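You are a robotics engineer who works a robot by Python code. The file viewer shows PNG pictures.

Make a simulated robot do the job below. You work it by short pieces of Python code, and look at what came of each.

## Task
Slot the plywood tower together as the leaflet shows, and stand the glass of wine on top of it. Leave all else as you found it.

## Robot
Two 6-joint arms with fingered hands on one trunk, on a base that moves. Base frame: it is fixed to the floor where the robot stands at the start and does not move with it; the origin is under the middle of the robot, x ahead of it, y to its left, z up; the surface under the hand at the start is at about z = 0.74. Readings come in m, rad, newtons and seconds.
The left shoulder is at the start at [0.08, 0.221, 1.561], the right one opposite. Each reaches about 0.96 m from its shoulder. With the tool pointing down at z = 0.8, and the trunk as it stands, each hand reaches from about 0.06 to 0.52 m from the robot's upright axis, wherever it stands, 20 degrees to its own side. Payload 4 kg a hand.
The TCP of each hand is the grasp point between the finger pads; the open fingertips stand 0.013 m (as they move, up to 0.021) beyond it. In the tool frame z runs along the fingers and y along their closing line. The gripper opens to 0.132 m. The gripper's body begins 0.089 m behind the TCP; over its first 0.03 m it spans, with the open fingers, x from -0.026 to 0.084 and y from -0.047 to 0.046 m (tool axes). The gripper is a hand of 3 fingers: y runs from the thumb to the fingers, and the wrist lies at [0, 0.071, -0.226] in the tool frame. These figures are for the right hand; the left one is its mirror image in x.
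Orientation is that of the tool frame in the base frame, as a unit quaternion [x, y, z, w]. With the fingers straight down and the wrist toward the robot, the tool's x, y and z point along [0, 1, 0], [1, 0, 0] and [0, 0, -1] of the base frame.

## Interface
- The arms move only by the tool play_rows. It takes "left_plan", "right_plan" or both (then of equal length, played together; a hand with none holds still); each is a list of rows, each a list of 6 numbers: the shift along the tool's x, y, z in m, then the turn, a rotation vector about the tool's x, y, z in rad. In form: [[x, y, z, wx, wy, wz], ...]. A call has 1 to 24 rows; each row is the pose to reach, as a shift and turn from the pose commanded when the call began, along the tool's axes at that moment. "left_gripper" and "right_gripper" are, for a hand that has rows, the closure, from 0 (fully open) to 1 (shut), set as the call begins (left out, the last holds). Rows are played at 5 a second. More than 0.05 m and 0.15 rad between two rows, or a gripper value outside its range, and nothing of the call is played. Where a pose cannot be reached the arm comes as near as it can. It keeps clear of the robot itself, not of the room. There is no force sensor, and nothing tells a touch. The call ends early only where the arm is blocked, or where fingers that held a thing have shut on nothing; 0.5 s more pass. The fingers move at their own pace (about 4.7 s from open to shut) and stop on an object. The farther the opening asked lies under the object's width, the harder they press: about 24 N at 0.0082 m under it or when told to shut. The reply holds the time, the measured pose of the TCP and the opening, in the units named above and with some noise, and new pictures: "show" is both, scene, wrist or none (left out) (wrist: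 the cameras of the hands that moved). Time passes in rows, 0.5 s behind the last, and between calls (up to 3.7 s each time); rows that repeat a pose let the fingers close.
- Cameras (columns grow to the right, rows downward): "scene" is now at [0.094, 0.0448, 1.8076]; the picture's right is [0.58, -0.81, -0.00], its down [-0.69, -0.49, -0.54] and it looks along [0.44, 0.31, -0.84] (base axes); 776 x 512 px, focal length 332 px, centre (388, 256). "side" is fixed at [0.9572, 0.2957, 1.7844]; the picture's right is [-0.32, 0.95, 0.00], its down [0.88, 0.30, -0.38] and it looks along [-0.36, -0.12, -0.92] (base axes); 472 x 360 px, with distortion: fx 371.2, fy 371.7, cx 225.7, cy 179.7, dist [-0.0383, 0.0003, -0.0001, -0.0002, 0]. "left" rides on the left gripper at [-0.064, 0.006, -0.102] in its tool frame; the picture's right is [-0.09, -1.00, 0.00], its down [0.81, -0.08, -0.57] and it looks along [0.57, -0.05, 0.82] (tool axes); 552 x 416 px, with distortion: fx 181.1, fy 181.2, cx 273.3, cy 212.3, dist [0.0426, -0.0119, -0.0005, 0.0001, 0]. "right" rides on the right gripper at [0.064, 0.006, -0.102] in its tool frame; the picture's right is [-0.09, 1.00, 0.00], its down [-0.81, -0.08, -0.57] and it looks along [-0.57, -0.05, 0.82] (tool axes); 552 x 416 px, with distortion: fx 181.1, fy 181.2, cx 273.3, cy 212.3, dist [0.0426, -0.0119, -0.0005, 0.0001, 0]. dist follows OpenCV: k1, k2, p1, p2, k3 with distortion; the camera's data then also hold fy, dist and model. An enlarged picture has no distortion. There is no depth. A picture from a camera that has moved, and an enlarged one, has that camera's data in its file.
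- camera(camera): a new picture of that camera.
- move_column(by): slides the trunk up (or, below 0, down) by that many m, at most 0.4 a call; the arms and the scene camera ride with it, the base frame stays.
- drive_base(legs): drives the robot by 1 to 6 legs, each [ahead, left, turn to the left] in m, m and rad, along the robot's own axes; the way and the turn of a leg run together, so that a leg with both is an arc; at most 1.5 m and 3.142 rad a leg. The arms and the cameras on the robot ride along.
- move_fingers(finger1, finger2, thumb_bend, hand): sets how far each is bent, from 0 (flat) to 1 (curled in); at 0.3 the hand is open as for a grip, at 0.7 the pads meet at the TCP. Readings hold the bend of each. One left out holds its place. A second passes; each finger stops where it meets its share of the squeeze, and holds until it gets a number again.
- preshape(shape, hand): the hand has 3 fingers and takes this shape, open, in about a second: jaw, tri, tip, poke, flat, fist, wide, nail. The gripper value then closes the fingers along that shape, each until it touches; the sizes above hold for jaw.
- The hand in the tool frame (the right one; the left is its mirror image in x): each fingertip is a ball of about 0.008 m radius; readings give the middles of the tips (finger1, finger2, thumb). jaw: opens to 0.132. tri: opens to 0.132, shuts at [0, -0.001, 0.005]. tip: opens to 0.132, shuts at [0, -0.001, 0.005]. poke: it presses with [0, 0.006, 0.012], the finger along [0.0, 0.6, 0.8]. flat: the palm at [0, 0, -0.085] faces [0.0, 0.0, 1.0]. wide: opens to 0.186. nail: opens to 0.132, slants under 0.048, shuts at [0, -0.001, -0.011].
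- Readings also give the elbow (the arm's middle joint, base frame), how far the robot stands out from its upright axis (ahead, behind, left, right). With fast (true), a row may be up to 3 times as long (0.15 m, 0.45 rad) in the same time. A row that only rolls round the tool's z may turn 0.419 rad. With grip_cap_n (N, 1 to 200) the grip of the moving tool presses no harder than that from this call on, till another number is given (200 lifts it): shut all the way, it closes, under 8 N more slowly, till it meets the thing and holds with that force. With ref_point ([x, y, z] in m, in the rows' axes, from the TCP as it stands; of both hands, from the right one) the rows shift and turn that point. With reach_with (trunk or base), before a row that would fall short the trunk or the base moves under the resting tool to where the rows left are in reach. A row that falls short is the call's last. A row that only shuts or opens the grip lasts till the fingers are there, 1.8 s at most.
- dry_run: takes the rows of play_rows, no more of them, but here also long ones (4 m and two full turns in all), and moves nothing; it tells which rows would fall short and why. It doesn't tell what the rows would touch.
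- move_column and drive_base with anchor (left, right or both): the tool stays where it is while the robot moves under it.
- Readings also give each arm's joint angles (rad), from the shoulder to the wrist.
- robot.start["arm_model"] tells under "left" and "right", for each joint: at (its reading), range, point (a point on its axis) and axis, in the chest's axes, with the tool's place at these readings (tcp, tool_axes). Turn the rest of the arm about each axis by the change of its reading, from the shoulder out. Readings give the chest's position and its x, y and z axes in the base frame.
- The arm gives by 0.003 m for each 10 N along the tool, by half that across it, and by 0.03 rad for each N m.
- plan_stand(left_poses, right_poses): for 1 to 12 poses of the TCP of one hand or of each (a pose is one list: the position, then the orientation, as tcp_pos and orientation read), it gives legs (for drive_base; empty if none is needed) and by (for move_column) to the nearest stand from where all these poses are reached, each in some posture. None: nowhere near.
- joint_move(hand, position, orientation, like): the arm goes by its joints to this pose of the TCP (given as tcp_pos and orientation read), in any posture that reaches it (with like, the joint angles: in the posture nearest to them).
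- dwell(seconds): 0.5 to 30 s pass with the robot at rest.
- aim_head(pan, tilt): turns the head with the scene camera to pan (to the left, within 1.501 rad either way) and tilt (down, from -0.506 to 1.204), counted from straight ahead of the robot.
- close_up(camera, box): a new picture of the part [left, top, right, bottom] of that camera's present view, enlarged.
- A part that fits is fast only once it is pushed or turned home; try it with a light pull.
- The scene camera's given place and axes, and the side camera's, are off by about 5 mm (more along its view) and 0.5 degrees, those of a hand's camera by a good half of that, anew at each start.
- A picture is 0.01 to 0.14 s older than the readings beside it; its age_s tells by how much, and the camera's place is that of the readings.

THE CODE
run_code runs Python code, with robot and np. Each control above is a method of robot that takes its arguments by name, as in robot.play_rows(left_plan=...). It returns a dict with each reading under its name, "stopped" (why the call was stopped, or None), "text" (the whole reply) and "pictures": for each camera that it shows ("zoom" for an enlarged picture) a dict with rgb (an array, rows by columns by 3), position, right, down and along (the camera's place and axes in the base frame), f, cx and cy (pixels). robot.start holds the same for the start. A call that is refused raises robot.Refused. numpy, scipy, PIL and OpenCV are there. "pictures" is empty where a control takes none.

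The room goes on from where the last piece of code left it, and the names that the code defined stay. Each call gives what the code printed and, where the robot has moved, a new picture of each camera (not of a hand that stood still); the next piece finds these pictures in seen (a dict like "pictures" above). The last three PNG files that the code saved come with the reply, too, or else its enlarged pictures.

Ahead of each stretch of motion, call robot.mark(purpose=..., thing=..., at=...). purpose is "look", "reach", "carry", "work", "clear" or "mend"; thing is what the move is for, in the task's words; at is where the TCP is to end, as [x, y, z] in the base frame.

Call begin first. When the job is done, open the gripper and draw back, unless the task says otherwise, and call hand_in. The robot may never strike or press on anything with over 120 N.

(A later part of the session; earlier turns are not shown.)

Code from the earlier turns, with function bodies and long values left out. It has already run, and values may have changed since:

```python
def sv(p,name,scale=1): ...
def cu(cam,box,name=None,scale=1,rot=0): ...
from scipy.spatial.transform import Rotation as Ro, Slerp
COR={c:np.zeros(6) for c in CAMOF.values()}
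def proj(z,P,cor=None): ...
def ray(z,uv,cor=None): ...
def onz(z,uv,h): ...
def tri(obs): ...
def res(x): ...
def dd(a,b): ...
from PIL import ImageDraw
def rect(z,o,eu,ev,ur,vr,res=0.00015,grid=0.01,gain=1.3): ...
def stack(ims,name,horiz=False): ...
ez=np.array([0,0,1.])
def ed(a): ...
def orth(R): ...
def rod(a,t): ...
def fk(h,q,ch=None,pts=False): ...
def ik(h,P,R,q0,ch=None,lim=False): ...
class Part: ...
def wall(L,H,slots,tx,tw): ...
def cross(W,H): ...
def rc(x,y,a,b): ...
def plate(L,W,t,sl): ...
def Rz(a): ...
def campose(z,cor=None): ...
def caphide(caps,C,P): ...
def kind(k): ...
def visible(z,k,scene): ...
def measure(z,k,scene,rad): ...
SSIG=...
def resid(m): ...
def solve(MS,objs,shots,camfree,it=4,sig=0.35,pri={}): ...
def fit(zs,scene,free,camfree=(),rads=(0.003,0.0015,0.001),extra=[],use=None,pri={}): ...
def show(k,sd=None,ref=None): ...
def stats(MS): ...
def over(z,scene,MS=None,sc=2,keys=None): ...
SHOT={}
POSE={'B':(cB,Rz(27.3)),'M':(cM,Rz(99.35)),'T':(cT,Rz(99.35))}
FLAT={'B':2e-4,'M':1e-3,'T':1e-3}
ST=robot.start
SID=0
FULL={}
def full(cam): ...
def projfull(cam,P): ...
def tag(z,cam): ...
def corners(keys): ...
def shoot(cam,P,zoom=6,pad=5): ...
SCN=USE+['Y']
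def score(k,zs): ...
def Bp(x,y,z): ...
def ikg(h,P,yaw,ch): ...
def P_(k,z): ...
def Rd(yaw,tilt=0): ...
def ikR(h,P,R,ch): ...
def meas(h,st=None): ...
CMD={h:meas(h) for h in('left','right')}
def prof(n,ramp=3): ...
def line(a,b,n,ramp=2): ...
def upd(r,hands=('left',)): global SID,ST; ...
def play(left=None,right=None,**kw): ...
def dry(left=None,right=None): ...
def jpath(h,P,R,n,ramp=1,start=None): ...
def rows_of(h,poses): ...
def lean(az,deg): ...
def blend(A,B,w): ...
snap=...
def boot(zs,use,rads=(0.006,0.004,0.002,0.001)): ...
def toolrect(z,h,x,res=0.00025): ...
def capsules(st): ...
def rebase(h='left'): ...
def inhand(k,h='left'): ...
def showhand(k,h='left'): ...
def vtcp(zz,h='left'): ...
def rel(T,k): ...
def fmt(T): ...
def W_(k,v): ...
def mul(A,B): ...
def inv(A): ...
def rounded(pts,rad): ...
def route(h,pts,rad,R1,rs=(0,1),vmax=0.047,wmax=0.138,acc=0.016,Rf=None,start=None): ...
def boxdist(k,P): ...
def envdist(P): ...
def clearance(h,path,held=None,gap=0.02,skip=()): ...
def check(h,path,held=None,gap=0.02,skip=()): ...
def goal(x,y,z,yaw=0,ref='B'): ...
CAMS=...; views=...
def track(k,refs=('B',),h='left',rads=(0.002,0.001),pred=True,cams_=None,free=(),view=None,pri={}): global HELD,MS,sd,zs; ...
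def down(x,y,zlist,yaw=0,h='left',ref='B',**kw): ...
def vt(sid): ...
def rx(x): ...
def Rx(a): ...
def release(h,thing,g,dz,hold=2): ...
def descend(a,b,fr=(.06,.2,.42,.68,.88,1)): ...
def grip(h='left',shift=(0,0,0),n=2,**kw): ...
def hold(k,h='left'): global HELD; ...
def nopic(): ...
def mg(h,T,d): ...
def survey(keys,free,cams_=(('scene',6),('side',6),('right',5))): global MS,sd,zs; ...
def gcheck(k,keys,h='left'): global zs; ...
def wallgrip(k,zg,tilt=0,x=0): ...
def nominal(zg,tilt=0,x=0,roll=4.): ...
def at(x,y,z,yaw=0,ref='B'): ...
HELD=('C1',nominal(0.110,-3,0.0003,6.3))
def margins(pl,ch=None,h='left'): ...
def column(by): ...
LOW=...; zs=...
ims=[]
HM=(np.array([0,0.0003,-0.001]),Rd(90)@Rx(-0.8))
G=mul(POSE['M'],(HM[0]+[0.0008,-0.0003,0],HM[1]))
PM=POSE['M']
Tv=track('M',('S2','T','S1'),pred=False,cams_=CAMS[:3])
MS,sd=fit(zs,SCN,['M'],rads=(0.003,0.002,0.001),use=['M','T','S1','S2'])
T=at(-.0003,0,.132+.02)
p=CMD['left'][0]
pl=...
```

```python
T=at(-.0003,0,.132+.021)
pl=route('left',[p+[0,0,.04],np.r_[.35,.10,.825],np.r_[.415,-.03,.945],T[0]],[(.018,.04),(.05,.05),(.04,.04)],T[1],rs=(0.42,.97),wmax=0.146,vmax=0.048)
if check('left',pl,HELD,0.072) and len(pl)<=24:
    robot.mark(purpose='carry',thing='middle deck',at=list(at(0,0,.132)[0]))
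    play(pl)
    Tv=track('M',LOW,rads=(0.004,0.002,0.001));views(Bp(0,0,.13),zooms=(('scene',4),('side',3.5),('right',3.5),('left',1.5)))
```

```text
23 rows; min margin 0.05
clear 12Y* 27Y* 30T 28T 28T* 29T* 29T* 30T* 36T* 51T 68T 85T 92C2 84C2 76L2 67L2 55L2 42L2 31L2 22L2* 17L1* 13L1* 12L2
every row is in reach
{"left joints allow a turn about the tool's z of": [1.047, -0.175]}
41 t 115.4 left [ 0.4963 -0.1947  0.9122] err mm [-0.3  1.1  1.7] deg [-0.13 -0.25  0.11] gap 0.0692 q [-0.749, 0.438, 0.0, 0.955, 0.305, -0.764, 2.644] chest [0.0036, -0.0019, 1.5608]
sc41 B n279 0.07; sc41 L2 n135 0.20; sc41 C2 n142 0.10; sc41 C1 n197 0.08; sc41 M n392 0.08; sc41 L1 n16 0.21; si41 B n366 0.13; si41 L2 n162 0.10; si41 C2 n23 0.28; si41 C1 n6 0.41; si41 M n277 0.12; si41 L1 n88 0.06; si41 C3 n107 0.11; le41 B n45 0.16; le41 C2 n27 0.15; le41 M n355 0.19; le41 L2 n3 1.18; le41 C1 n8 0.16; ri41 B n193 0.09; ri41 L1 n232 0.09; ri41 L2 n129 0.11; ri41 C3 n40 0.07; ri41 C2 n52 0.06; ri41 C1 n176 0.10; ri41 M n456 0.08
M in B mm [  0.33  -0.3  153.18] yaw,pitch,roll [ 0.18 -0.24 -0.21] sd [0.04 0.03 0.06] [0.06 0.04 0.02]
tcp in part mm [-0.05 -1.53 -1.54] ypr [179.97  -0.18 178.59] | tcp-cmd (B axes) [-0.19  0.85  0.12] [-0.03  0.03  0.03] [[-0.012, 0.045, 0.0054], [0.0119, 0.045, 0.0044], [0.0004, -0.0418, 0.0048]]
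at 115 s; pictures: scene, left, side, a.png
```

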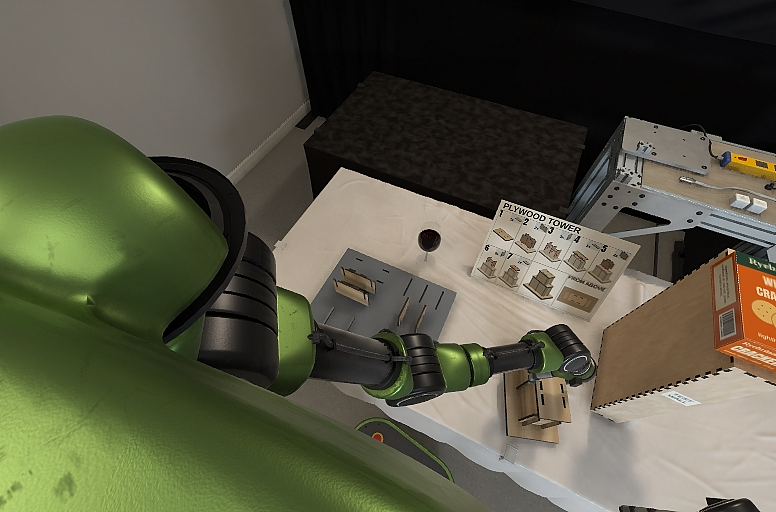

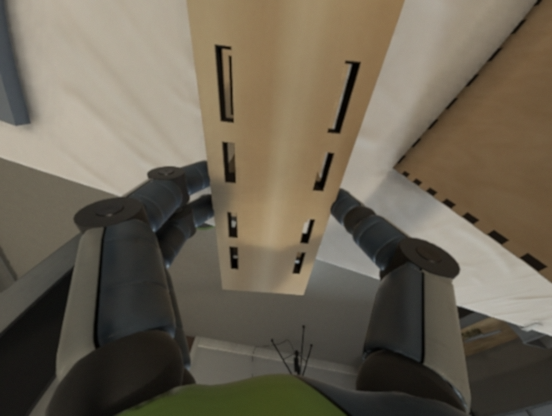

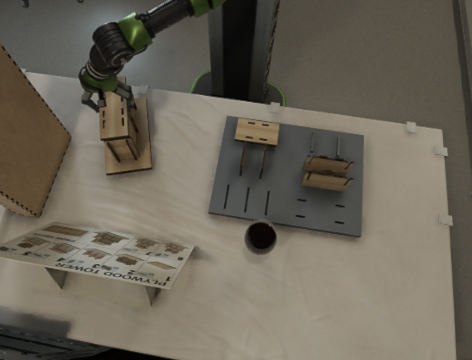

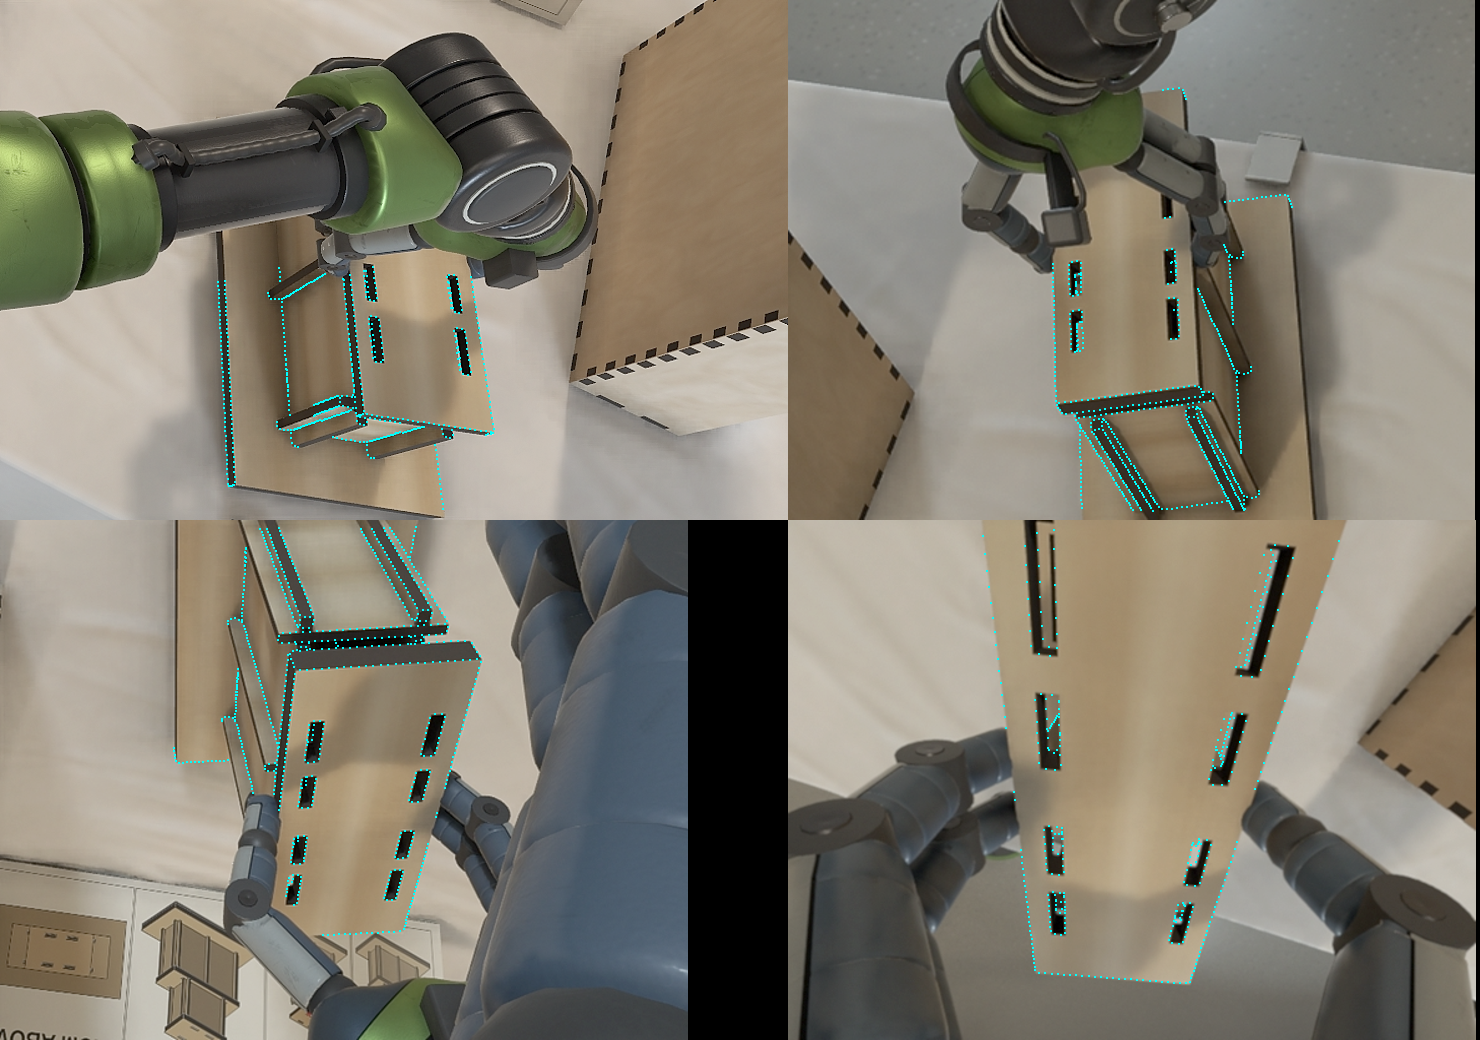

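```python
hold('M')
robot.mark(purpose='work',thing='middle deck onto the tabs',at=list(at(0,0,.132)[0]))
play(line(CMD['left'],at(-.0003,0,.145,-.07),2,1)+[at(-.0003,0,z,-.07) for z in(.142,.140)])
Tv=track('M',LOW);nopic()
```

```text
{"left joints allow a turn about the tool's z of": [0.873, -0.175]}
42 t 116.6 left [ 0.4949 -0.1952  0.897 ] err mm [-0.9  0.6 -0.3] deg [-0.01 -0.38 -0.11] gap 0.0692 q [-0.749, 0.457, 0.0, 0.881, 0.332, -0.719, 2.608] chest [0.0036, -0.002, 1.5608]
sc42 B n272 0.07; sc42 L2 n73 0.23; sc42 C2 n129 0.10; sc42 C1 n203 0.08; sc42 M n391 0.10; sc42 L1 n10 0.23; si42 B n359 0.16; si42 L1 n90 0.19; si42 L2 n147 0.11; si42 C2 n25 0.30; si42 C1 n3 0.29; si42 M n330 0.16; si42 C3 n75 0.21; le42 L1 n28 0.41; le42 L2 n32 0.11; le42 C2 n28 0.43; le42 M n712 0.18; le42 B n8 0.07; ri42 B n196 0.09; ri42 L1 n243 0.14; ri42 L2 n148 0.06; ri42 C3 n36 0.14; ri42 C2 n50 0.08; ri42 C1 n122 0.17; ri42 M n508 0.08
M in B mm [ -0.07   0.23 139.21] yaw,pitch,roll [-0.27 -0.16 -0.07] sd [0.04 0.03 0.07] [0.05 0.04 0.02]
tcp in part mm [ 0.02 -1.53 -1.52] ypr [179.93  -0.13 178.64] | tcp-cmd (B axes) [ 0.12  1.08 -0.64] [-0.15 -0.18 -0.21] [[-0.012, 0.045, 0.0054], [0.0119, 0.045, 0.0044], [0.0004, -0.0418, 0.0048]]
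at 117 s; pictures: scene, left, side, a.png
```

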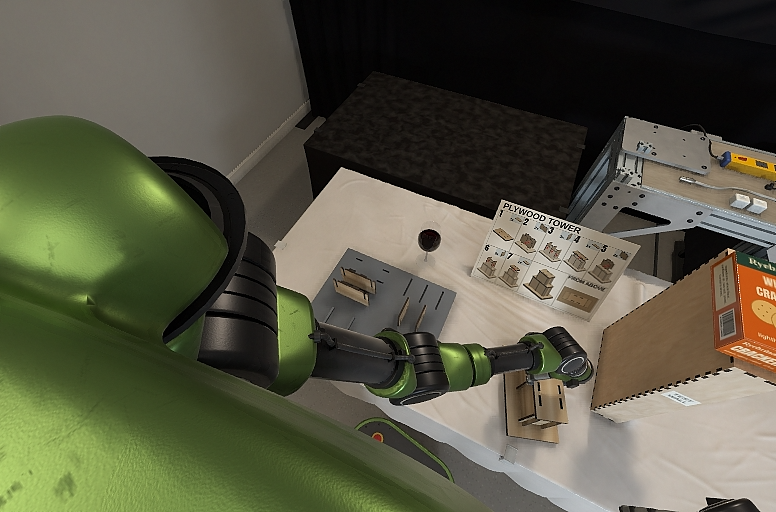

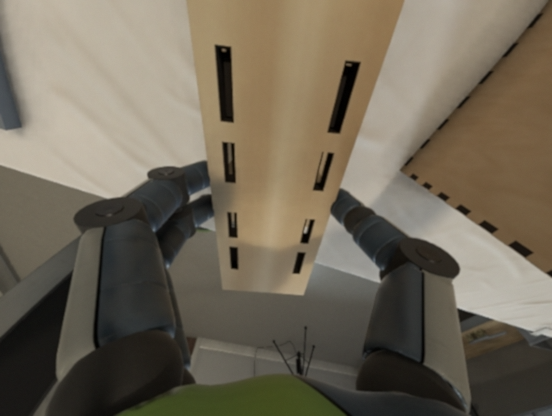

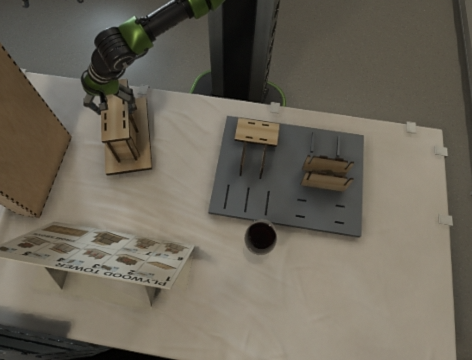

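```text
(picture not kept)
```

```python
hold('M')
play([at(-.0002,0.0002,z,-.15) for z in(.137,.1345,.132,.130,.129)])
POSE['M']=goal(-.0002,0,.1325)
Tv=track('M',LOW,pred=False,free=LOW[1:3]);views(Bp(0,0,.11),zooms=(('scene',4),('side',3.5),('right',3.5),('left',1.5)))
```

```text
{"left joints allow a turn about the tool's z of": [0.698, -0.175]}
43 t 117.9 left [ 0.4955 -0.1949  0.8887] err mm [-0.2  1.   1.6] deg [-0.05 -0.34 -0.  ] gap 0.0691 q [-0.749, 0.476, 0.0, 0.826, 0.344, -0.684, 2.597] chest [0.0008, -0.0014, 1.5605]
sc43 B n275 0.08; sc43 L1 n16 0.11; sc43 L2 n25 0.13; sc43 C2 n121 0.12; sc43 C1 n221 0.09; sc43 M n391 0.09; si43 B n354 0.12; si43 L1 n95 0.07; si43 L2 n105 0.08; si43 C2 n35 0.60; si43 C1 n3 0.16; si43 M n305 0.09; si43 C3 n70 0.34; le43 L1 n28 0.39; le43 L2 n16 0.06; le43 M n671 0.18; ri43 B n131 0.15; ri43 L1 n85 0.29; ri43 L2 n21 0.18; ri43 C3 n12 0.72; ri43 C1 n31 0.28; ri43 M n208 0.22; ri43 C2 n3 0.78
M in B mm [ -0.43  -0.36 131.84] yaw,pitch,roll [0.1  0.03 0.  ] sd [0.06 0.05 0.1 ] [0.07 0.06 0.03]
L1 in B mm [ -0.42 -26.36  -0.34] yaw,pitch,roll [ 0.19  0.44 -0.04] sd [0.22 0.24 0.28] [0.15 0.17 0.05]
L2 in B mm [-1.13 25.79 -4.03] yaw,pitch,roll [-0.11  1.56 -0.38] sd [0.4  0.31 0.36] [0.24 0.28 0.05]
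tcp in part mm [-0.2  -1.65 -1.93] ypr [179.8   -0.14 178.62] | tcp-cmd (B axes) [-0.33  0.4   1.79] [-0.13 -0.15 -0.09] [[-0.012, 0.045, 0.0054], [0.0119, 0.045, 0.0044], [0.0004, -0.0418, 0.0048]]
at 118 s; pictures: scene, left, side, a.png
```

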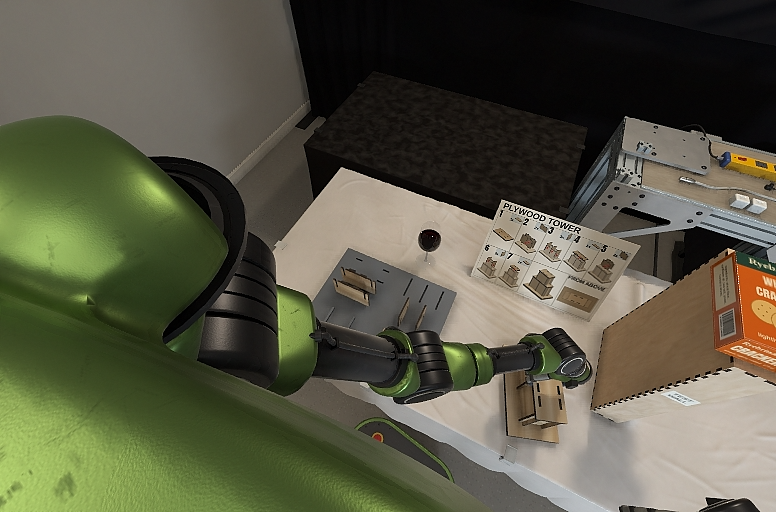

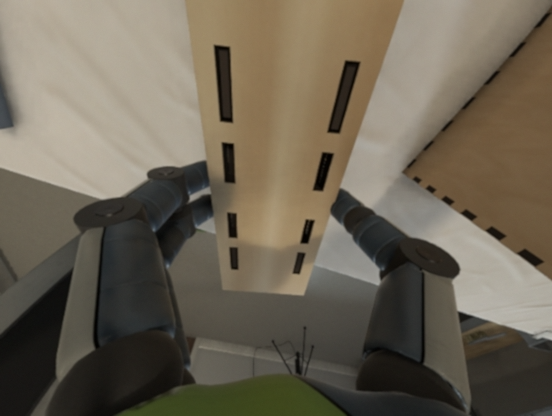

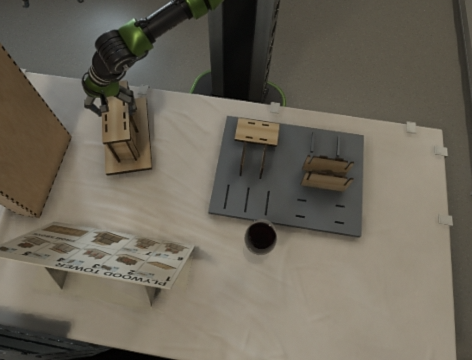

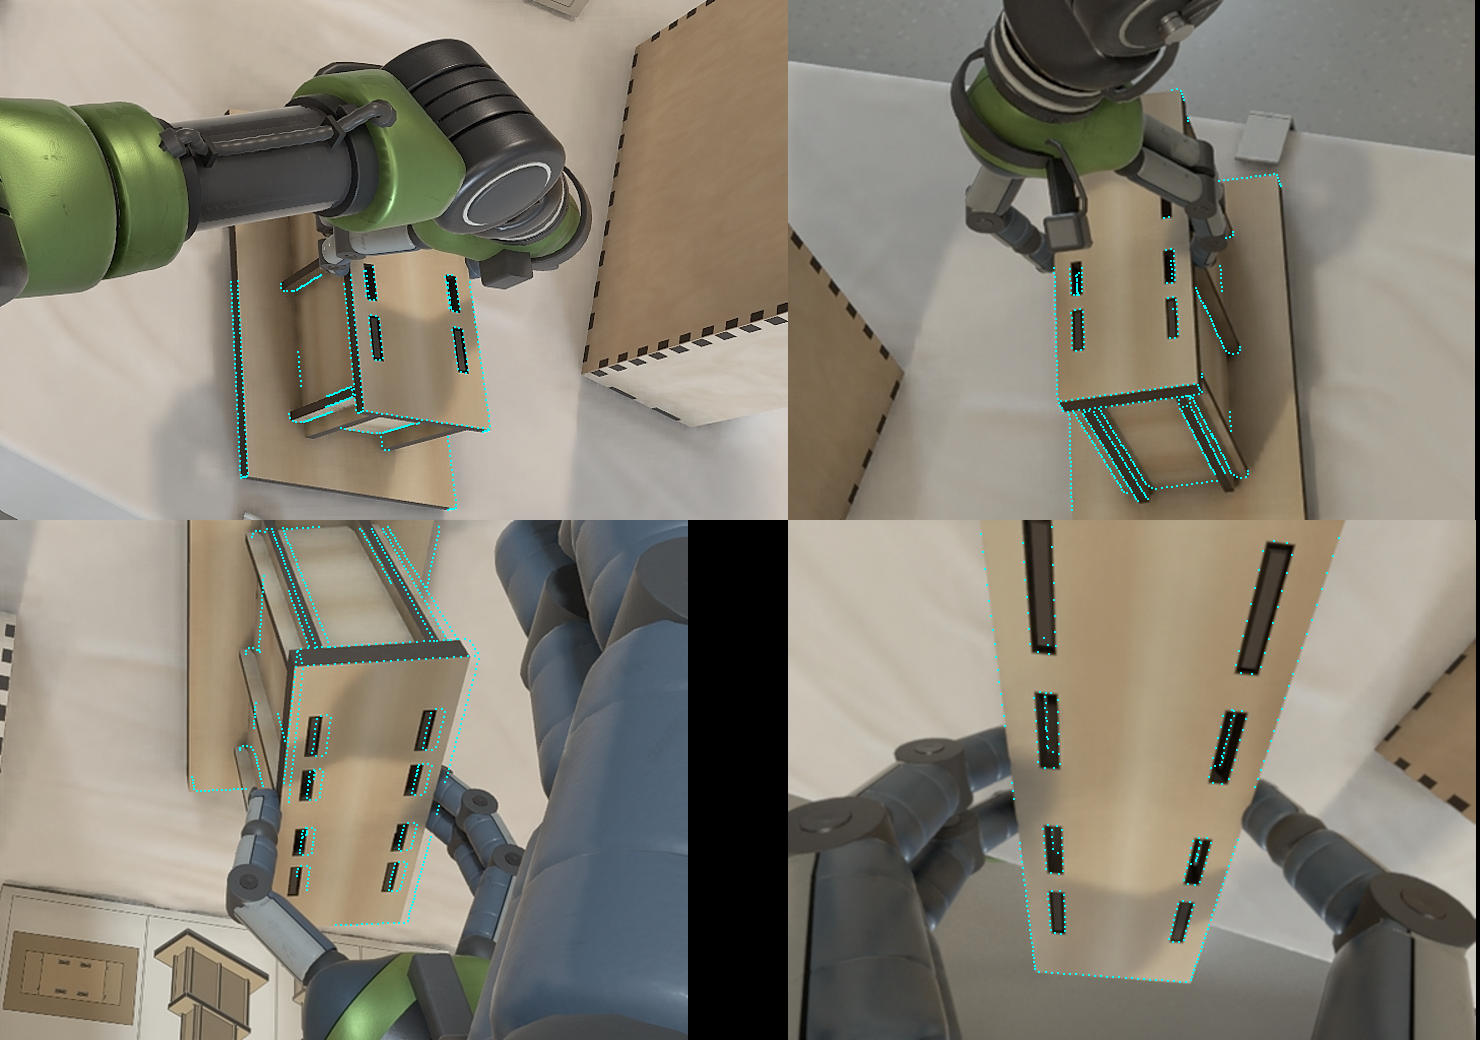

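```python
POSE['L1']=goal(-.0003,-.026,0);POSE['L2']=goal(-.0003,.026,0)
RPOSE=campose(dict(FULL[('right',42)],shot=('right',42)))
_snap=snap
def snap(keys,cams):
    if RPOSE is not None and any(c=='right' for c,_ in cams) and ('right',SID) not in SHOT:
        z=dict(full('right'),shot=None);C,R=campose(z,{'right':np.zeros(6)})
        SHOT[('right',SID)]=np.r_[R.T@(RPOSE[0]-C),Ro.from_matrix(R.T@RPOSE[1]).as_rotvec()]-COR['right']
    return _snap(keys,cams)
SSIG['left']=SSIG['right']=np.r_[[8e-4]*3,[2.5e-3]*3]
SHOT.pop(('right',SID));survey(LOW+['M'],['M','L1','L2']);stats(MS)
def wallgrip(k,zg,tilt=0,x=0,roll=5): return mul(POSE[k],(np.array([x,-0.0005,zg]),Rd(90,tilt)@Rx(-roll)))
if abs(rel(POSE['M'],'B')[0][2]-.132)<.0006:
    release('left','middle deck',0.33,0.04,hold=3)
    G=wallgrip('S1',0.073);hv=(G[0]+[0,0,.05],G[1])
    pl=route('left',[np.r_[.49,-.05,.935],np.r_[G[0][:2],.915],hv[0]],[(.1,.1),(.07,.028)],G[1],rs=(0.12,0.95))+descend(hv,G)
    if check('left',pl,None,0.018) and len(pl)<=24 and ST['left_finger_gap']>0.084:
        robot.mark(purpose='reach',thing='first short wall',at=list(G[0]))
        play(pl,left_gripper=0.86)
        survey(LOW+['M'],['M'])
        Tv=gcheck('S1',['S1','S2','D1','D2','T'])
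nopic()
```

```text
M in B mm [ -0.4   -0.3  132.03] yaw,pitch,roll [ 0.11 -0.02  0.04] sd [0.05 0.04 0.1 ] [0.07 0.05 0.02]
L1 in B mm [ -0.74 -25.86   0.06] yaw,pitch,roll [-0.08  0.38  0.11] sd [0.23 0.23 0.35] [0.23 0.21 0.03]
L2 in B mm [-0.38 26.11  0.19] yaw,pitch,roll [-0.1   0.21  0.16] sd [0.17 0.2  0.4 ] [0.16 0.13 0.03]
sc43 B n277 0.09; sc43 L1 n18 0.07; sc43 L2 n65 0.40; sc43 C2 n119 0.11; sc43 C1 n221 0.09; sc43 M n391 0.08; si43 B n354 0.13; si43 L1 n97 0.09; si43 L2 n128 0.08; si43 C2 n35 0.59; si43 C1 n3 0.13; si43 M n304 0.09; si43 C3 n74 0.26; ri43 B n189 0.14; ri43 L1 n223 0.06; ri43 L2 n144 0.04; ri43 C3 n32 0.14; ri43 C2 n48 0.18; ri43 C1 n107 0.18; ri43 M n531 0.07
{"left joints allow a turn about the tool's z of": [1.222, -0.175]}
44 t 120.6 left [ 0.4962 -0.1936  0.9275] err mm [0.5 2.3 0.4] deg [-0.05 -0.34 -0.  ] gap 0.0879 q [-0.747, 0.424, 0.0, 1.025, 0.297, -0.826, 2.658] chest [0.0029, -0.0018, 1.5607]
23 rows; min margin 0.23
clear 23M* 24M* 25M* 37M* 68M* 101M* 129D2* 97D2* 78D2* 73D2* 71D1* 71D1* 55S2* 44S1* 37S1* 22S1* 15S1* 13S1* 8S1* 6S1* 6S1* 6S1* 4S2*
every row is in reach
{"left joints allow a turn about the tool's z of": [1.92, -0.175]}
45 t 126.3 left [0.4774 0.4355 0.8333] err mm [-0.3  1.  -0. ] deg [-0.15 -0.37 -0.09] gap 0.0181 q [0.541, 0.12, 0.0, 1.18, 0.326, -0.744, 2.583] chest [0.0038, 0.0002, 1.56]
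M in B mm [ -0.18  -0.02 132.05] yaw,pitch,roll [ 0.11 -0.06 -0.02] sd [0.04 0.04 0.08] [0.06 0.04 0.02]
le45 S1 n80 0.25; le45 S2 n105 0.16; le45 D1 n106 0.15; le45 D2 n55 0.63
tcp in S1 mm [ 1.36 -0.82 72.86] ypr [179.83  -0.22 175.32] [0.11 0.13 0.09 0.58 0.82 0.76]
at 126 s; pictures: scene, left, side, a.png
```

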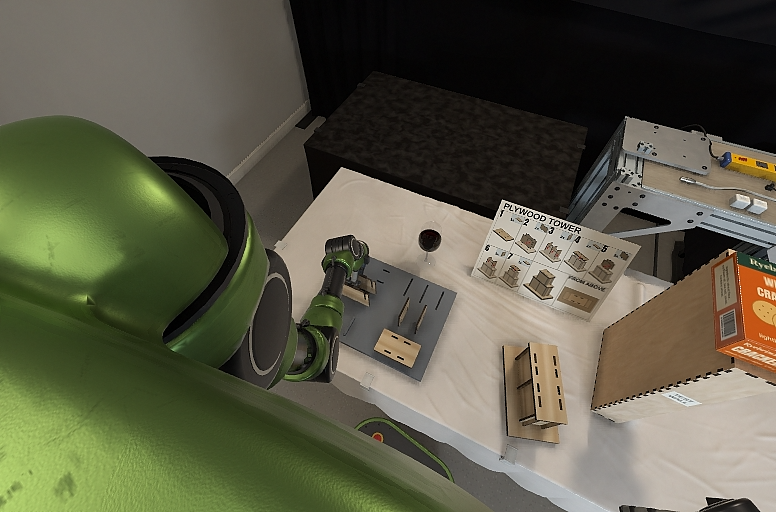

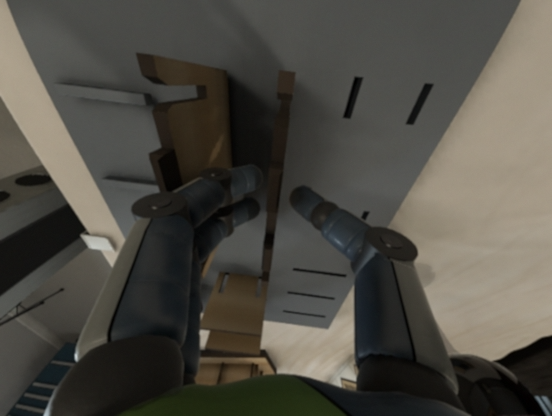

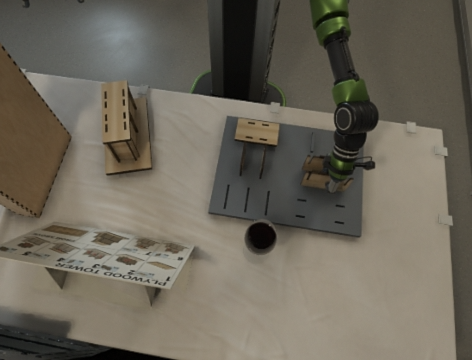

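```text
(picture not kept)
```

```python
POSE['L1']=goal(-.0003,-.026,0);POSE['L2']=goal(-.0003,.026,0)
grip(shift=-0.001*POSE['S1'][1][:,0],n=3);print(ST['left_fingertips'])
FLAT.pop('S1');HELD=('S1',nominal(0.072,0,0.0003,5.7))
T=at(0,-.026,.022,0,'M');p=CMD['left'][0]
pl=route('left',[np.r_[p[:2],.985],[.5,-.03,1.012],T[0]],[(.05,.06),(.1,.1)],T[1],rs=(0.18,0.9),acc=0.011)
if check('left',pl,HELD,0.006) and len(pl)<=24:
    robot.mark(purpose='carry',thing='first short wall',at=list(at(0,-.026,0,0,'M')[0]))
    play(pl)
    Tv=track('S1',('B','M'),rads=(0.004,0.002,0.001));show('S1',sd,'M');views(Bp(0,-.02,.17))
```

```text
{"left joints allow a turn about the tool's z of": [1.92, -0.175]}
46 t 127.9 left [0.4776 0.4334 0.8332] err mm [-0.3 -0.1 -0.1] deg [-0.16 -0.21 -0.09] gap 0.0033 q [0.536, 0.119, 0.0, 1.182, 0.321, -0.744, 2.59] chest [0.0037, 0.0002, 1.5599]
[[-0.0118, 0.0086, 0.0047], [0.0122, 0.008, 0.0052], [-0.0003, -0.0091, 0.0038]]
21 rows; min margin 0.16
clear 0Y 3Y 25Y 44S2 44S2 53S2 59S2 64S2 72D1 75D1 78D2 82D2 102D2 126M 91M 56M 25M 17M 13M 10M 10M
every row is in reach
{"left joints allow a turn about the tool's z of": [1.222, -0.175]}
47 t 132.7 left [ 0.5069 -0.2196  0.986 ] err mm [-0.2 -2.3  0.9] deg [ 0.23 -0.08 -0.11] gap 0.0033 q [-0.78, 0.529, 0.0, 1.042, 0.202, -1.002, 2.765] chest [0.0034, -0.0014, 1.5598]
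sc47 B n243 0.07; sc47 M n371 0.09; sc47 S1 n159 0.09; si47 B n489 0.15; si47 M n674 0.12; si47 S1 n314 0.09; le47 B n142 0.13; le47 M n163 0.33; le47 S1 n38 0.09; ri47 B n204 0.12; ri47 M n787 0.08; ri47 S1 n376 0.04
S1 in B mm [  0.18 -28.84 154.43] yaw,pitch,roll [ 0.24 -1.23 -1.3 ] sd [0.08 0.06 0.07] [0.04 0.05 0.02]
tcp in part mm [-0.41 -0.17 71.23] ypr [179.81  -0.99 172.95] | tcp-cmd (B axes) [-1.84 -0.82 -0.45] [ 0.08 -0.19 -0.08] [[-0.0118, 0.0086, 0.0047], [0.0122, 0.008, 0.0052], [-0.0003, -0.0091, 0.0038]]
S1 in M mm [  0.33 -28.83  22.37] yaw,pitch,roll [ 0.13 -1.17 -1.28] sd [0.08 0.06 0.07] [0.04 0.05 0.02]
at 133 s; pictures: scene, left, side, a.png
```

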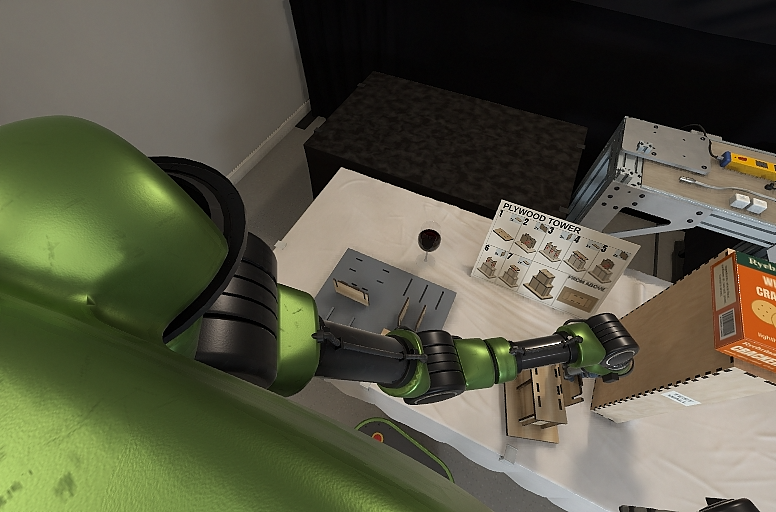

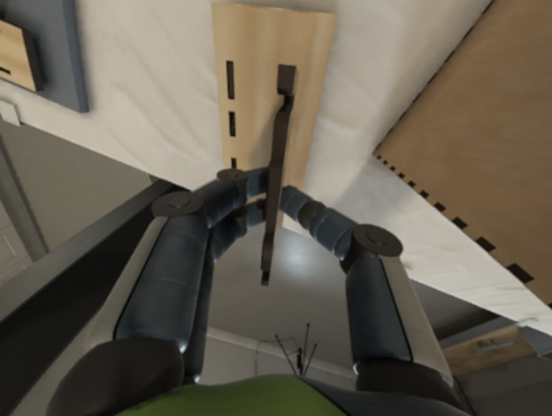

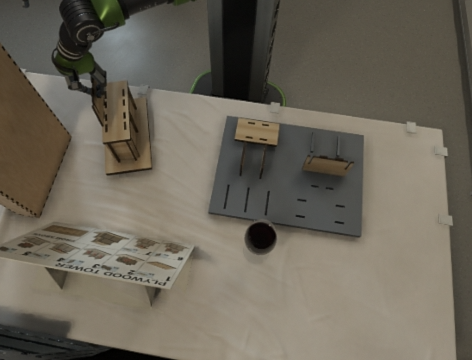

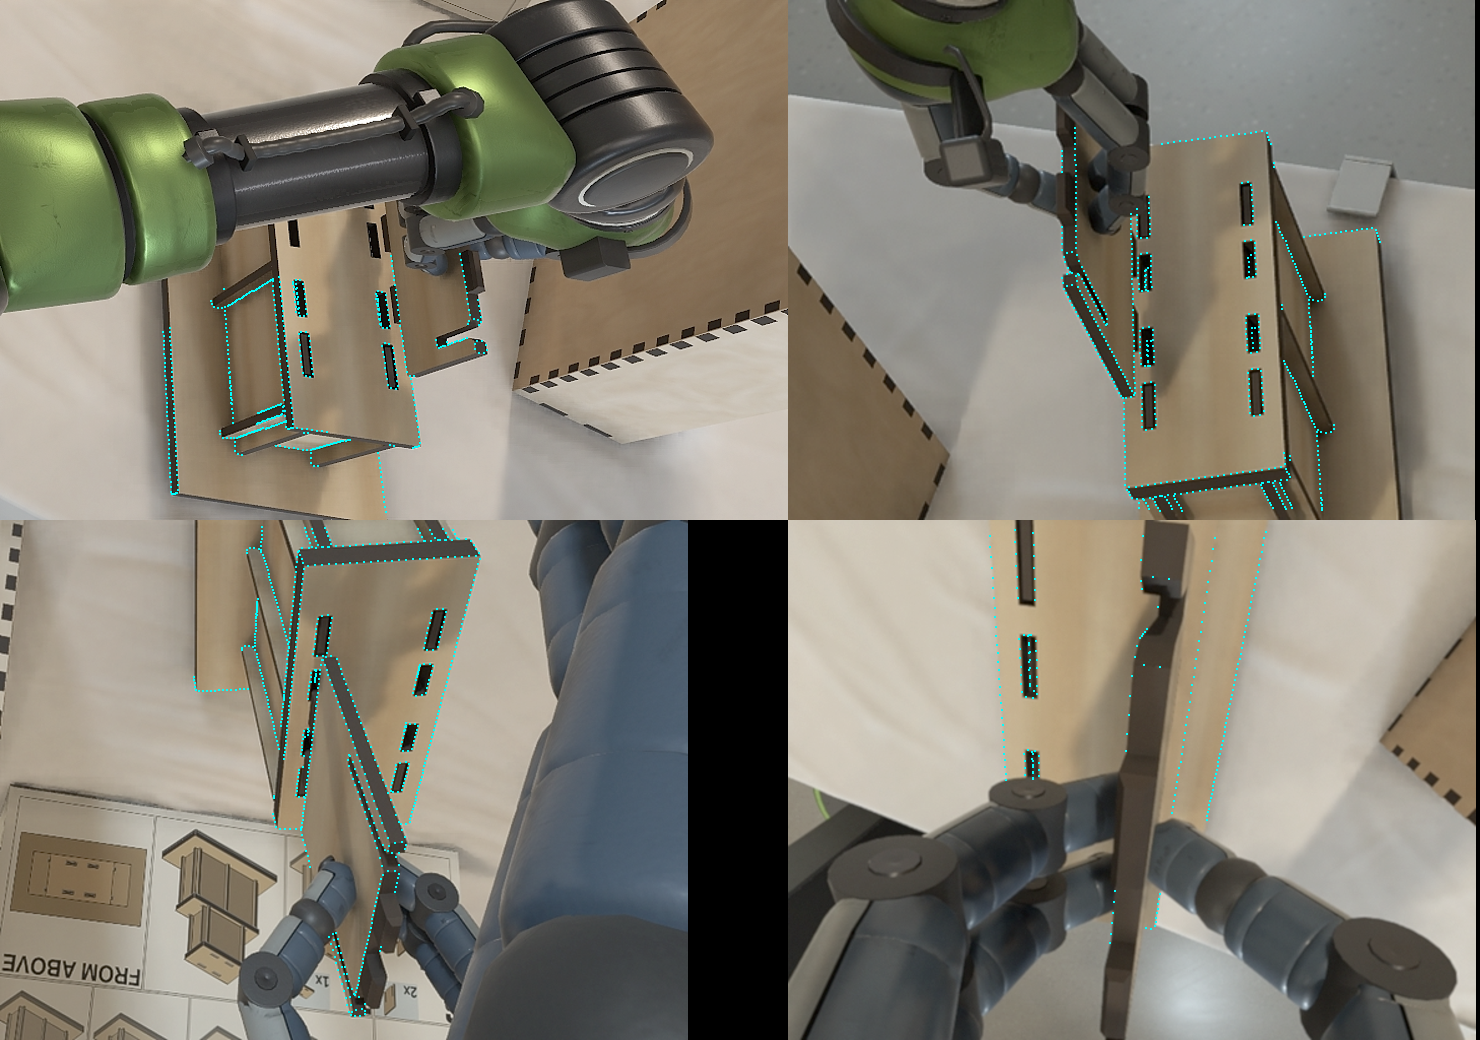

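```python
hold('S1')
play(line(CMD['left'],at(-.001,-.027,.0145,0,'M'),3))
Tv=track('S1',('B','M'));show('S1',sd,'M');nopic()
```

```text
{"left joints allow a turn about the tool's z of": [1.047, -0.175]}
48 t 134.5 left [ 0.5066 -0.2169  0.9765] err mm [-0.5  0.1 -0.7] deg [ 0.17 -0.04 -0.01] gap 0.0034 q [-0.77, 0.553, 0.0, 0.979, 0.223, -0.995, 2.752] chest [0.0035, -0.0015, 1.5597]
sc48 B n249 0.06; sc48 M n369 0.09; sc48 S1 n233 0.09; si48 B n498 0.14; si48 M n597 0.11; si48 S1 n320 0.13; le48 B n127 0.15; le48 M n204 0.28; le48 S1 n38 0.11; ri48 B n181 0.11; ri48 M n432 0.09; ri48 S1 n241 0.07
S1 in B mm [  0.34 -25.37 145.73] yaw,pitch,roll [ 0.01 -0.14  0.25] sd [0.08 0.06 0.08] [0.04 0.06 0.03]
tcp in part mm [-0.42 -0.07 71.4 ] ypr [179.94  -1.19 173.06] | tcp-cmd (B axes) [-0.48  0.61 -1.09] [ 0.23 -0.07 -0.05] [[-0.0118, 0.0086, 0.0047], [0.0122, 0.008, 0.0052], [-0.0003, -0.0091, 0.0038]]
S1 in M mm [  0.49 -25.36  13.67] yaw,pitch,roll [-0.1  -0.08  0.27] sd [0.08 0.06 0.08] [0.04 0.06 0.03]
at 134 s; pictures: scene, left, side, a.png
```

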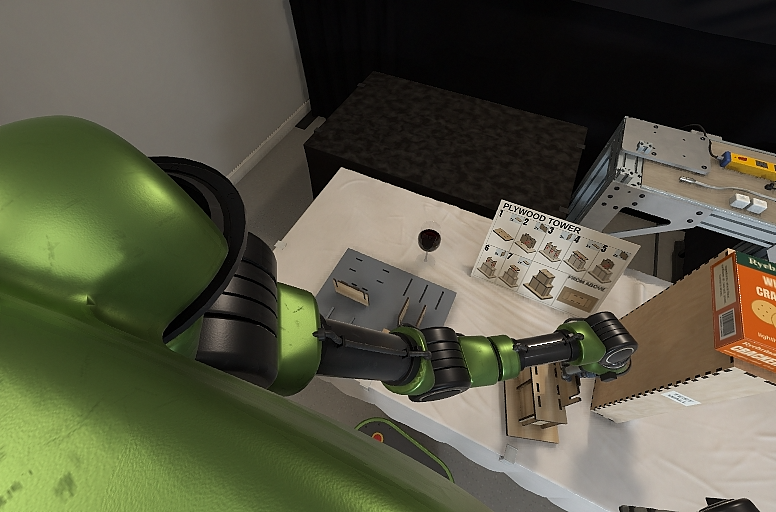

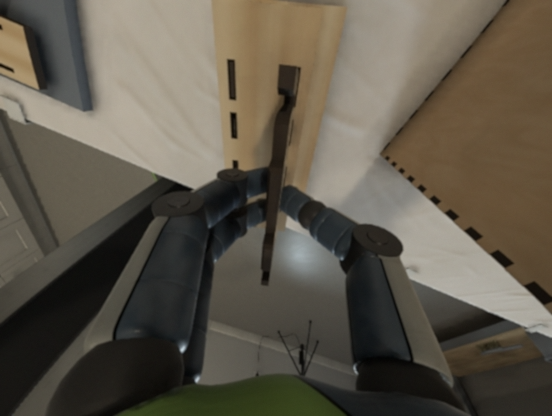

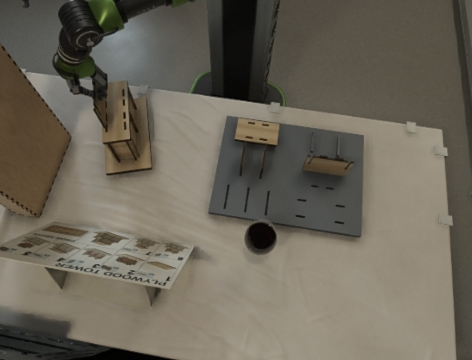

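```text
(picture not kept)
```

```python
hold('S1')
robot.mark(purpose='work',thing='first short wall into the middle deck',at=list(at(0,-.026,0,0,'M')[0]))
play([at(0,-.0258,z,0,'M') for z in(.013,.011,.0085,.006)])
Tv=track('S1',('B','M'));show('S1',sd,'M');nopic()
e=rel(POSE['S1'],'M')[0]
if e[2]<0.007 and abs(e[1]+.026)<.0007:
    play([at(0,-.0256,z,0,'M') for z in(.003,.0005,-.001,-.002)])
    POSE['S1']=goal(0,-.026,0.0003,0,'M');Tv=track('S1',('B','M'),pred=False,free=['M']);show('S1',sd,'M');views(Bp(0,-.02,.17))
```

```text
{"left joints allow a turn about the tool's z of": [1.047, -0.175]}
49 t 135.6 left [ 0.5067 -0.2173  0.9683] err mm [-0.2 -0.1 -1.2] deg [ 0.15 -0.2   0.12] gap 0.0034 q [-0.77, 0.553, 0.0, 0.955, 0.23, -0.967, 2.742] chest [0.0035, -0.0016, 1.5598]
sc49 B n249 0.08; sc49 M n340 0.07; sc49 S1 n231 0.05; si49 B n338 0.14; si49 M n334 0.15; si49 S1 n177 0.10; le49 B n117 0.16; le49 M n209 0.30; le49 S1 n39 0.09; ri49 B n181 0.12; ri49 M n436 0.07; ri49 S1 n249 0.06
S1 in B mm [  0.22 -25.84 138.08] yaw,pitch,roll [-0.02  0.04 -0.07] sd [0.09 0.06 0.08] [0.05 0.06 0.03]
tcp in part mm [-0.4  -0.01 71.22] ypr [-179.97   -0.98  173.16] | tcp-cmd (B axes) [ 0.02  0.7  -1.24] [ 0.07 -0.18 -0.09] [[-0.0118, 0.0086, 0.0047], [0.0122, 0.008, 0.0052], [-0.0003, -0.0091, 0.0038]]
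S1 in M mm [  0.36 -25.83   6.02] yaw,pitch,roll [-0.13  0.1  -0.06] sd [0.09 0.06 0.08] [0.05 0.06 0.03]
{"left joints allow a turn about the tool's z of": [0.873, -0.175]}
50 t 136.6 left [ 0.5068 -0.2161  0.9638] err mm [0.7 0.6 3.5] deg [-0.15 -0.26 -0.05] gap 0.0034 q [-0.77, 0.555, 0.0, 0.934, 0.234, -0.944, 2.737] chest [0.0032, -0.0015, 1.5598]
sc50 B n249 0.05; sc50 M n318 0.10; sc50 S1 n191 0.11; si50 B n342 0.10; si50 M n332 0.12; si50 S1 n166 0.16; le50 B n102 0.19; le50 M n200 0.27; le50 S1 n37 0.16; ri50 B n179 0.10; ri50 M n447 0.08; ri50 S1 n260 0.09
S1 in B mm [ -0.46 -25.66 132.02] yaw,pitch,roll [-0.    0.04 -0.4 ] sd [0.1  0.1  0.15] [0.06 0.07 0.03]
M in B mm [ -0.27   0.15 132.09] yaw,pitch,roll [ 0.06 -0.05  0.08] sd [0.05 0.05 0.1 ] [0.08 0.05 0.02]
tcp in part mm [-0.46  0.   70.92] ypr [179.98  -0.92 172.95] | tcp-cmd (B axes) [-0.26  0.45  1.65] [-0.17  0.03 -0.17] [[-0.0118, 0.0086, 0.0047], [0.0122, 0.008, 0.0052], [-0.0003, -0.0091, 0.0038]]
S1 in M mm [ -0.22 -25.8   -0.04] yaw,pitch,roll [-0.06  0.09 -0.48] sd [0.1  0.1  0.15] [0.06 0.07 0.03]
at 137 s; pictures: scene, left, side, a.png
```

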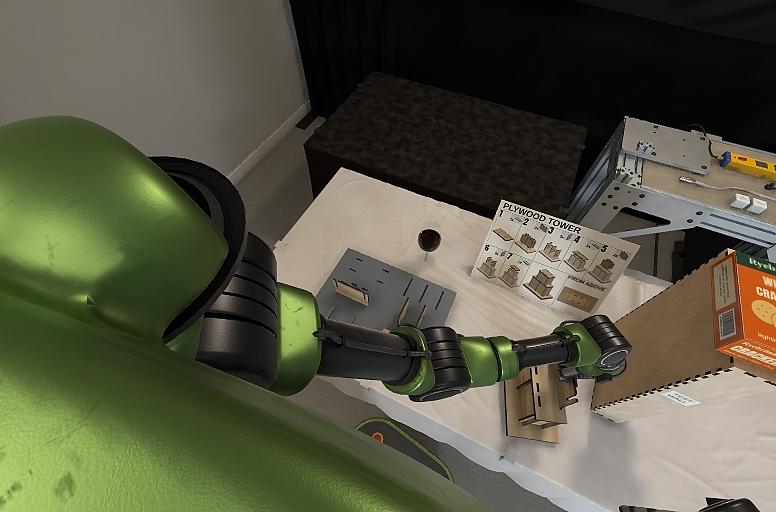

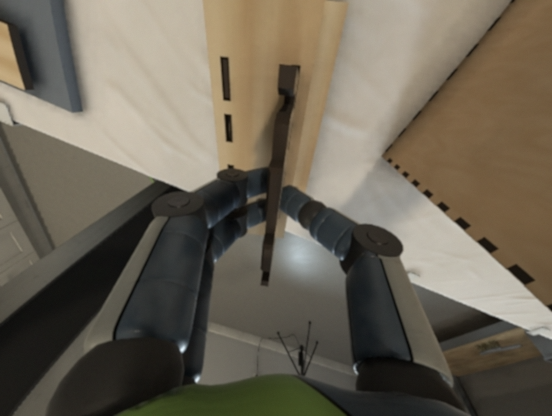

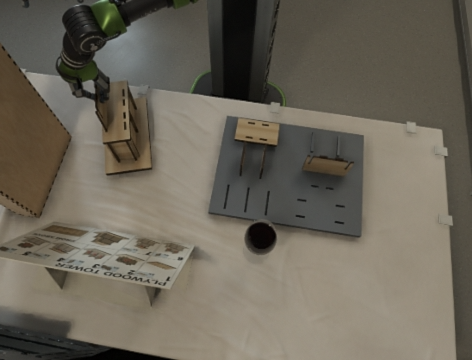

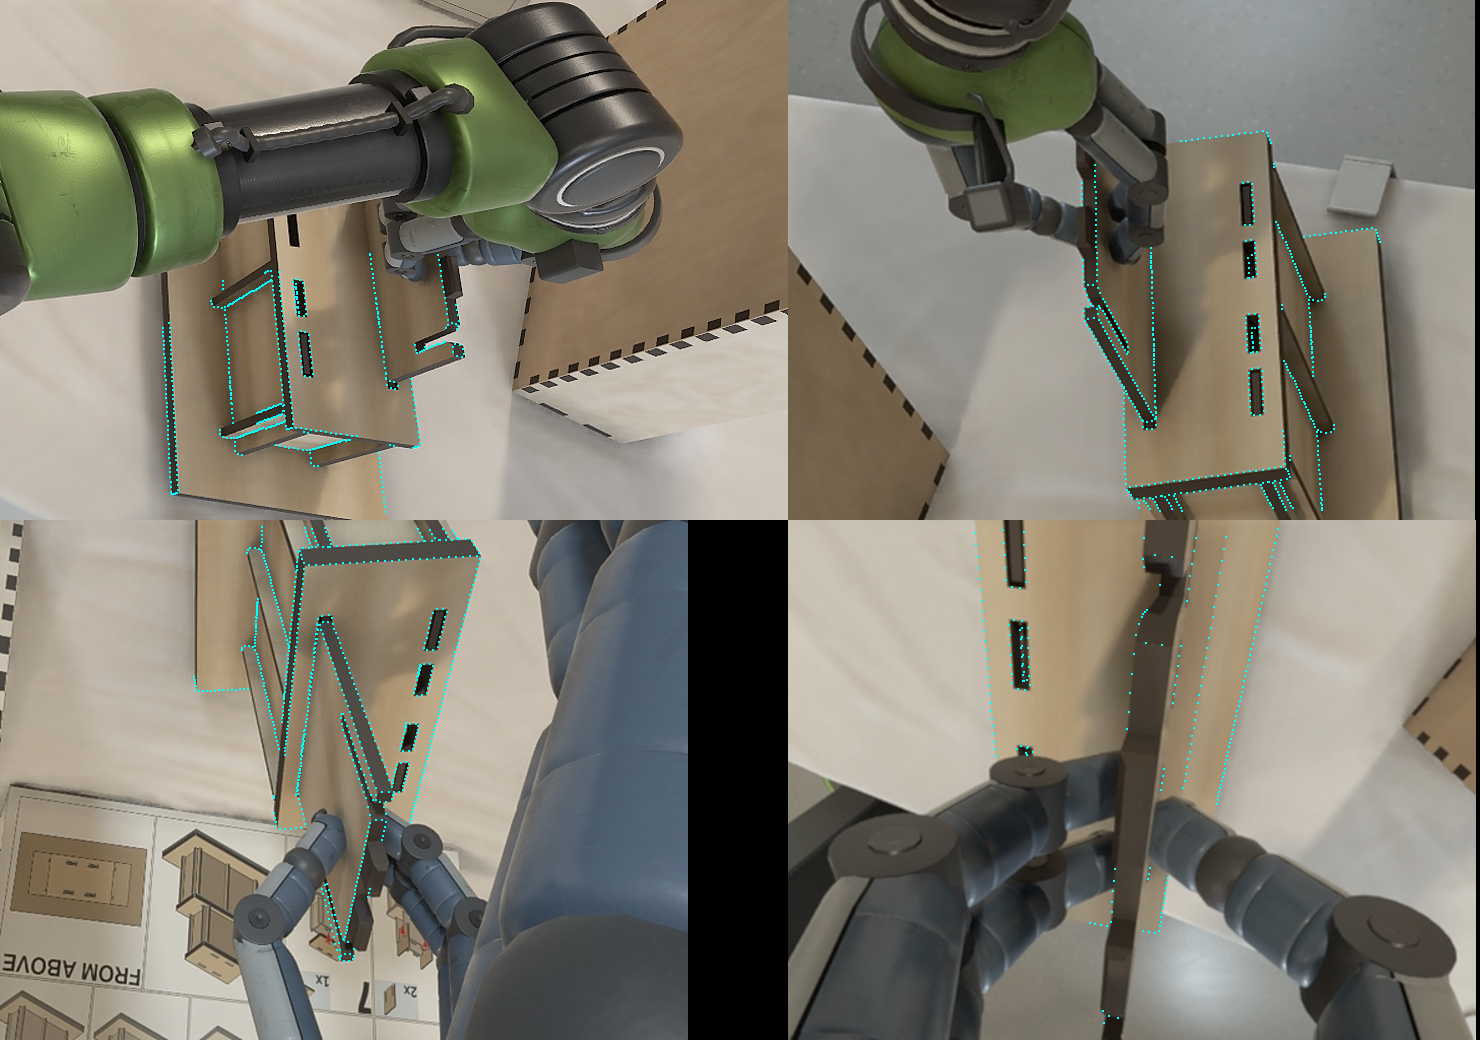

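```python
release('left','first short wall',0.86,0.058)
G=wallgrip('S2',0.080,roll=6);hv=(G[0]+[0,0,.045],G[1])
pl=route('left',[np.r_[.49,-.07,1.025],np.r_[G[0][:2],.925],hv[0]],[(.08,.1),(.07,.035)],G[1],rs=(0.12,0.95))+descend(hv,G,(.08,.3,.6,.85,1))
if check('left',pl,None,0.018) and len(pl)<=24 and ST['left_finger_gap']>0.016:
    robot.mark(purpose='reach',thing='second short wall',at=list(G[0]))
    play(pl)
    survey(['B','M','S1'],['M','S1'])
    Tv=gcheck('S2',['S2','D1','D2','T']);nopic()
```

```text
{"left joints allow a turn about the tool's z of": [1.396, -0.175]}
51 t 139.3 left [ 0.5046 -0.2161  1.0194] err mm [-1.5  0.6  1.1] deg [-0.09 -0.01  0.08] gap 0.0184 q [-0.771, 0.531, 0.0, 1.138, 0.209, -1.121, 2.784] chest [0.0035, -0.0015, 1.5598]
23 rows; min margin 0.18
clear 16S1* 15S1* 28S1* 56S1* 89S1* 121S1* 160S1* 169D2* 144D2* 128D2* 118D2* 108D1* 97S2* 74S2* 60S2* 42S2* 23S2* 17S2* 14S2* 7S2* 6S2* 6S2* 6S2*
every row is in reach
{"left joints allow a turn about the tool's z of": [5.76, -0.175]}
52 t 145.0 left [0.4262 0.4289 0.8405] err mm [-2.2  2.4  0.2] deg [ 0.08 -0.2  -0.1 ] gap 0.0184 q [0.59, -0.01, 0.0, 1.36, 0.328, -0.822, 2.552] chest [0.0015, -0.0003, 1.5605]
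M in B mm [ -0.3    0.04 132.03] yaw,pitch,roll [ 0.06 -0.03  0.06] sd [0.05 0.05 0.09] [0.08 0.05 0.02]
S1 in B mm [ -0.45 -25.76 131.97] yaw,pitch,roll [ 0.02 -0.    0.04] sd [0.08 0.07 0.13] [0.05 0.06 0.02]
le52 S2 n111 0.23; le52 D1 n127 0.24; le52 D2 n51 0.37; le52 T n122 0.10
tcp in S2 mm [ 1.59  0.7  80.35] ypr [179.82  -0.14 174.12] [0.09 0.28 0.22 1.1  0.61 0.71]
at 145 s; pictures: scene, left, side, a.png
```

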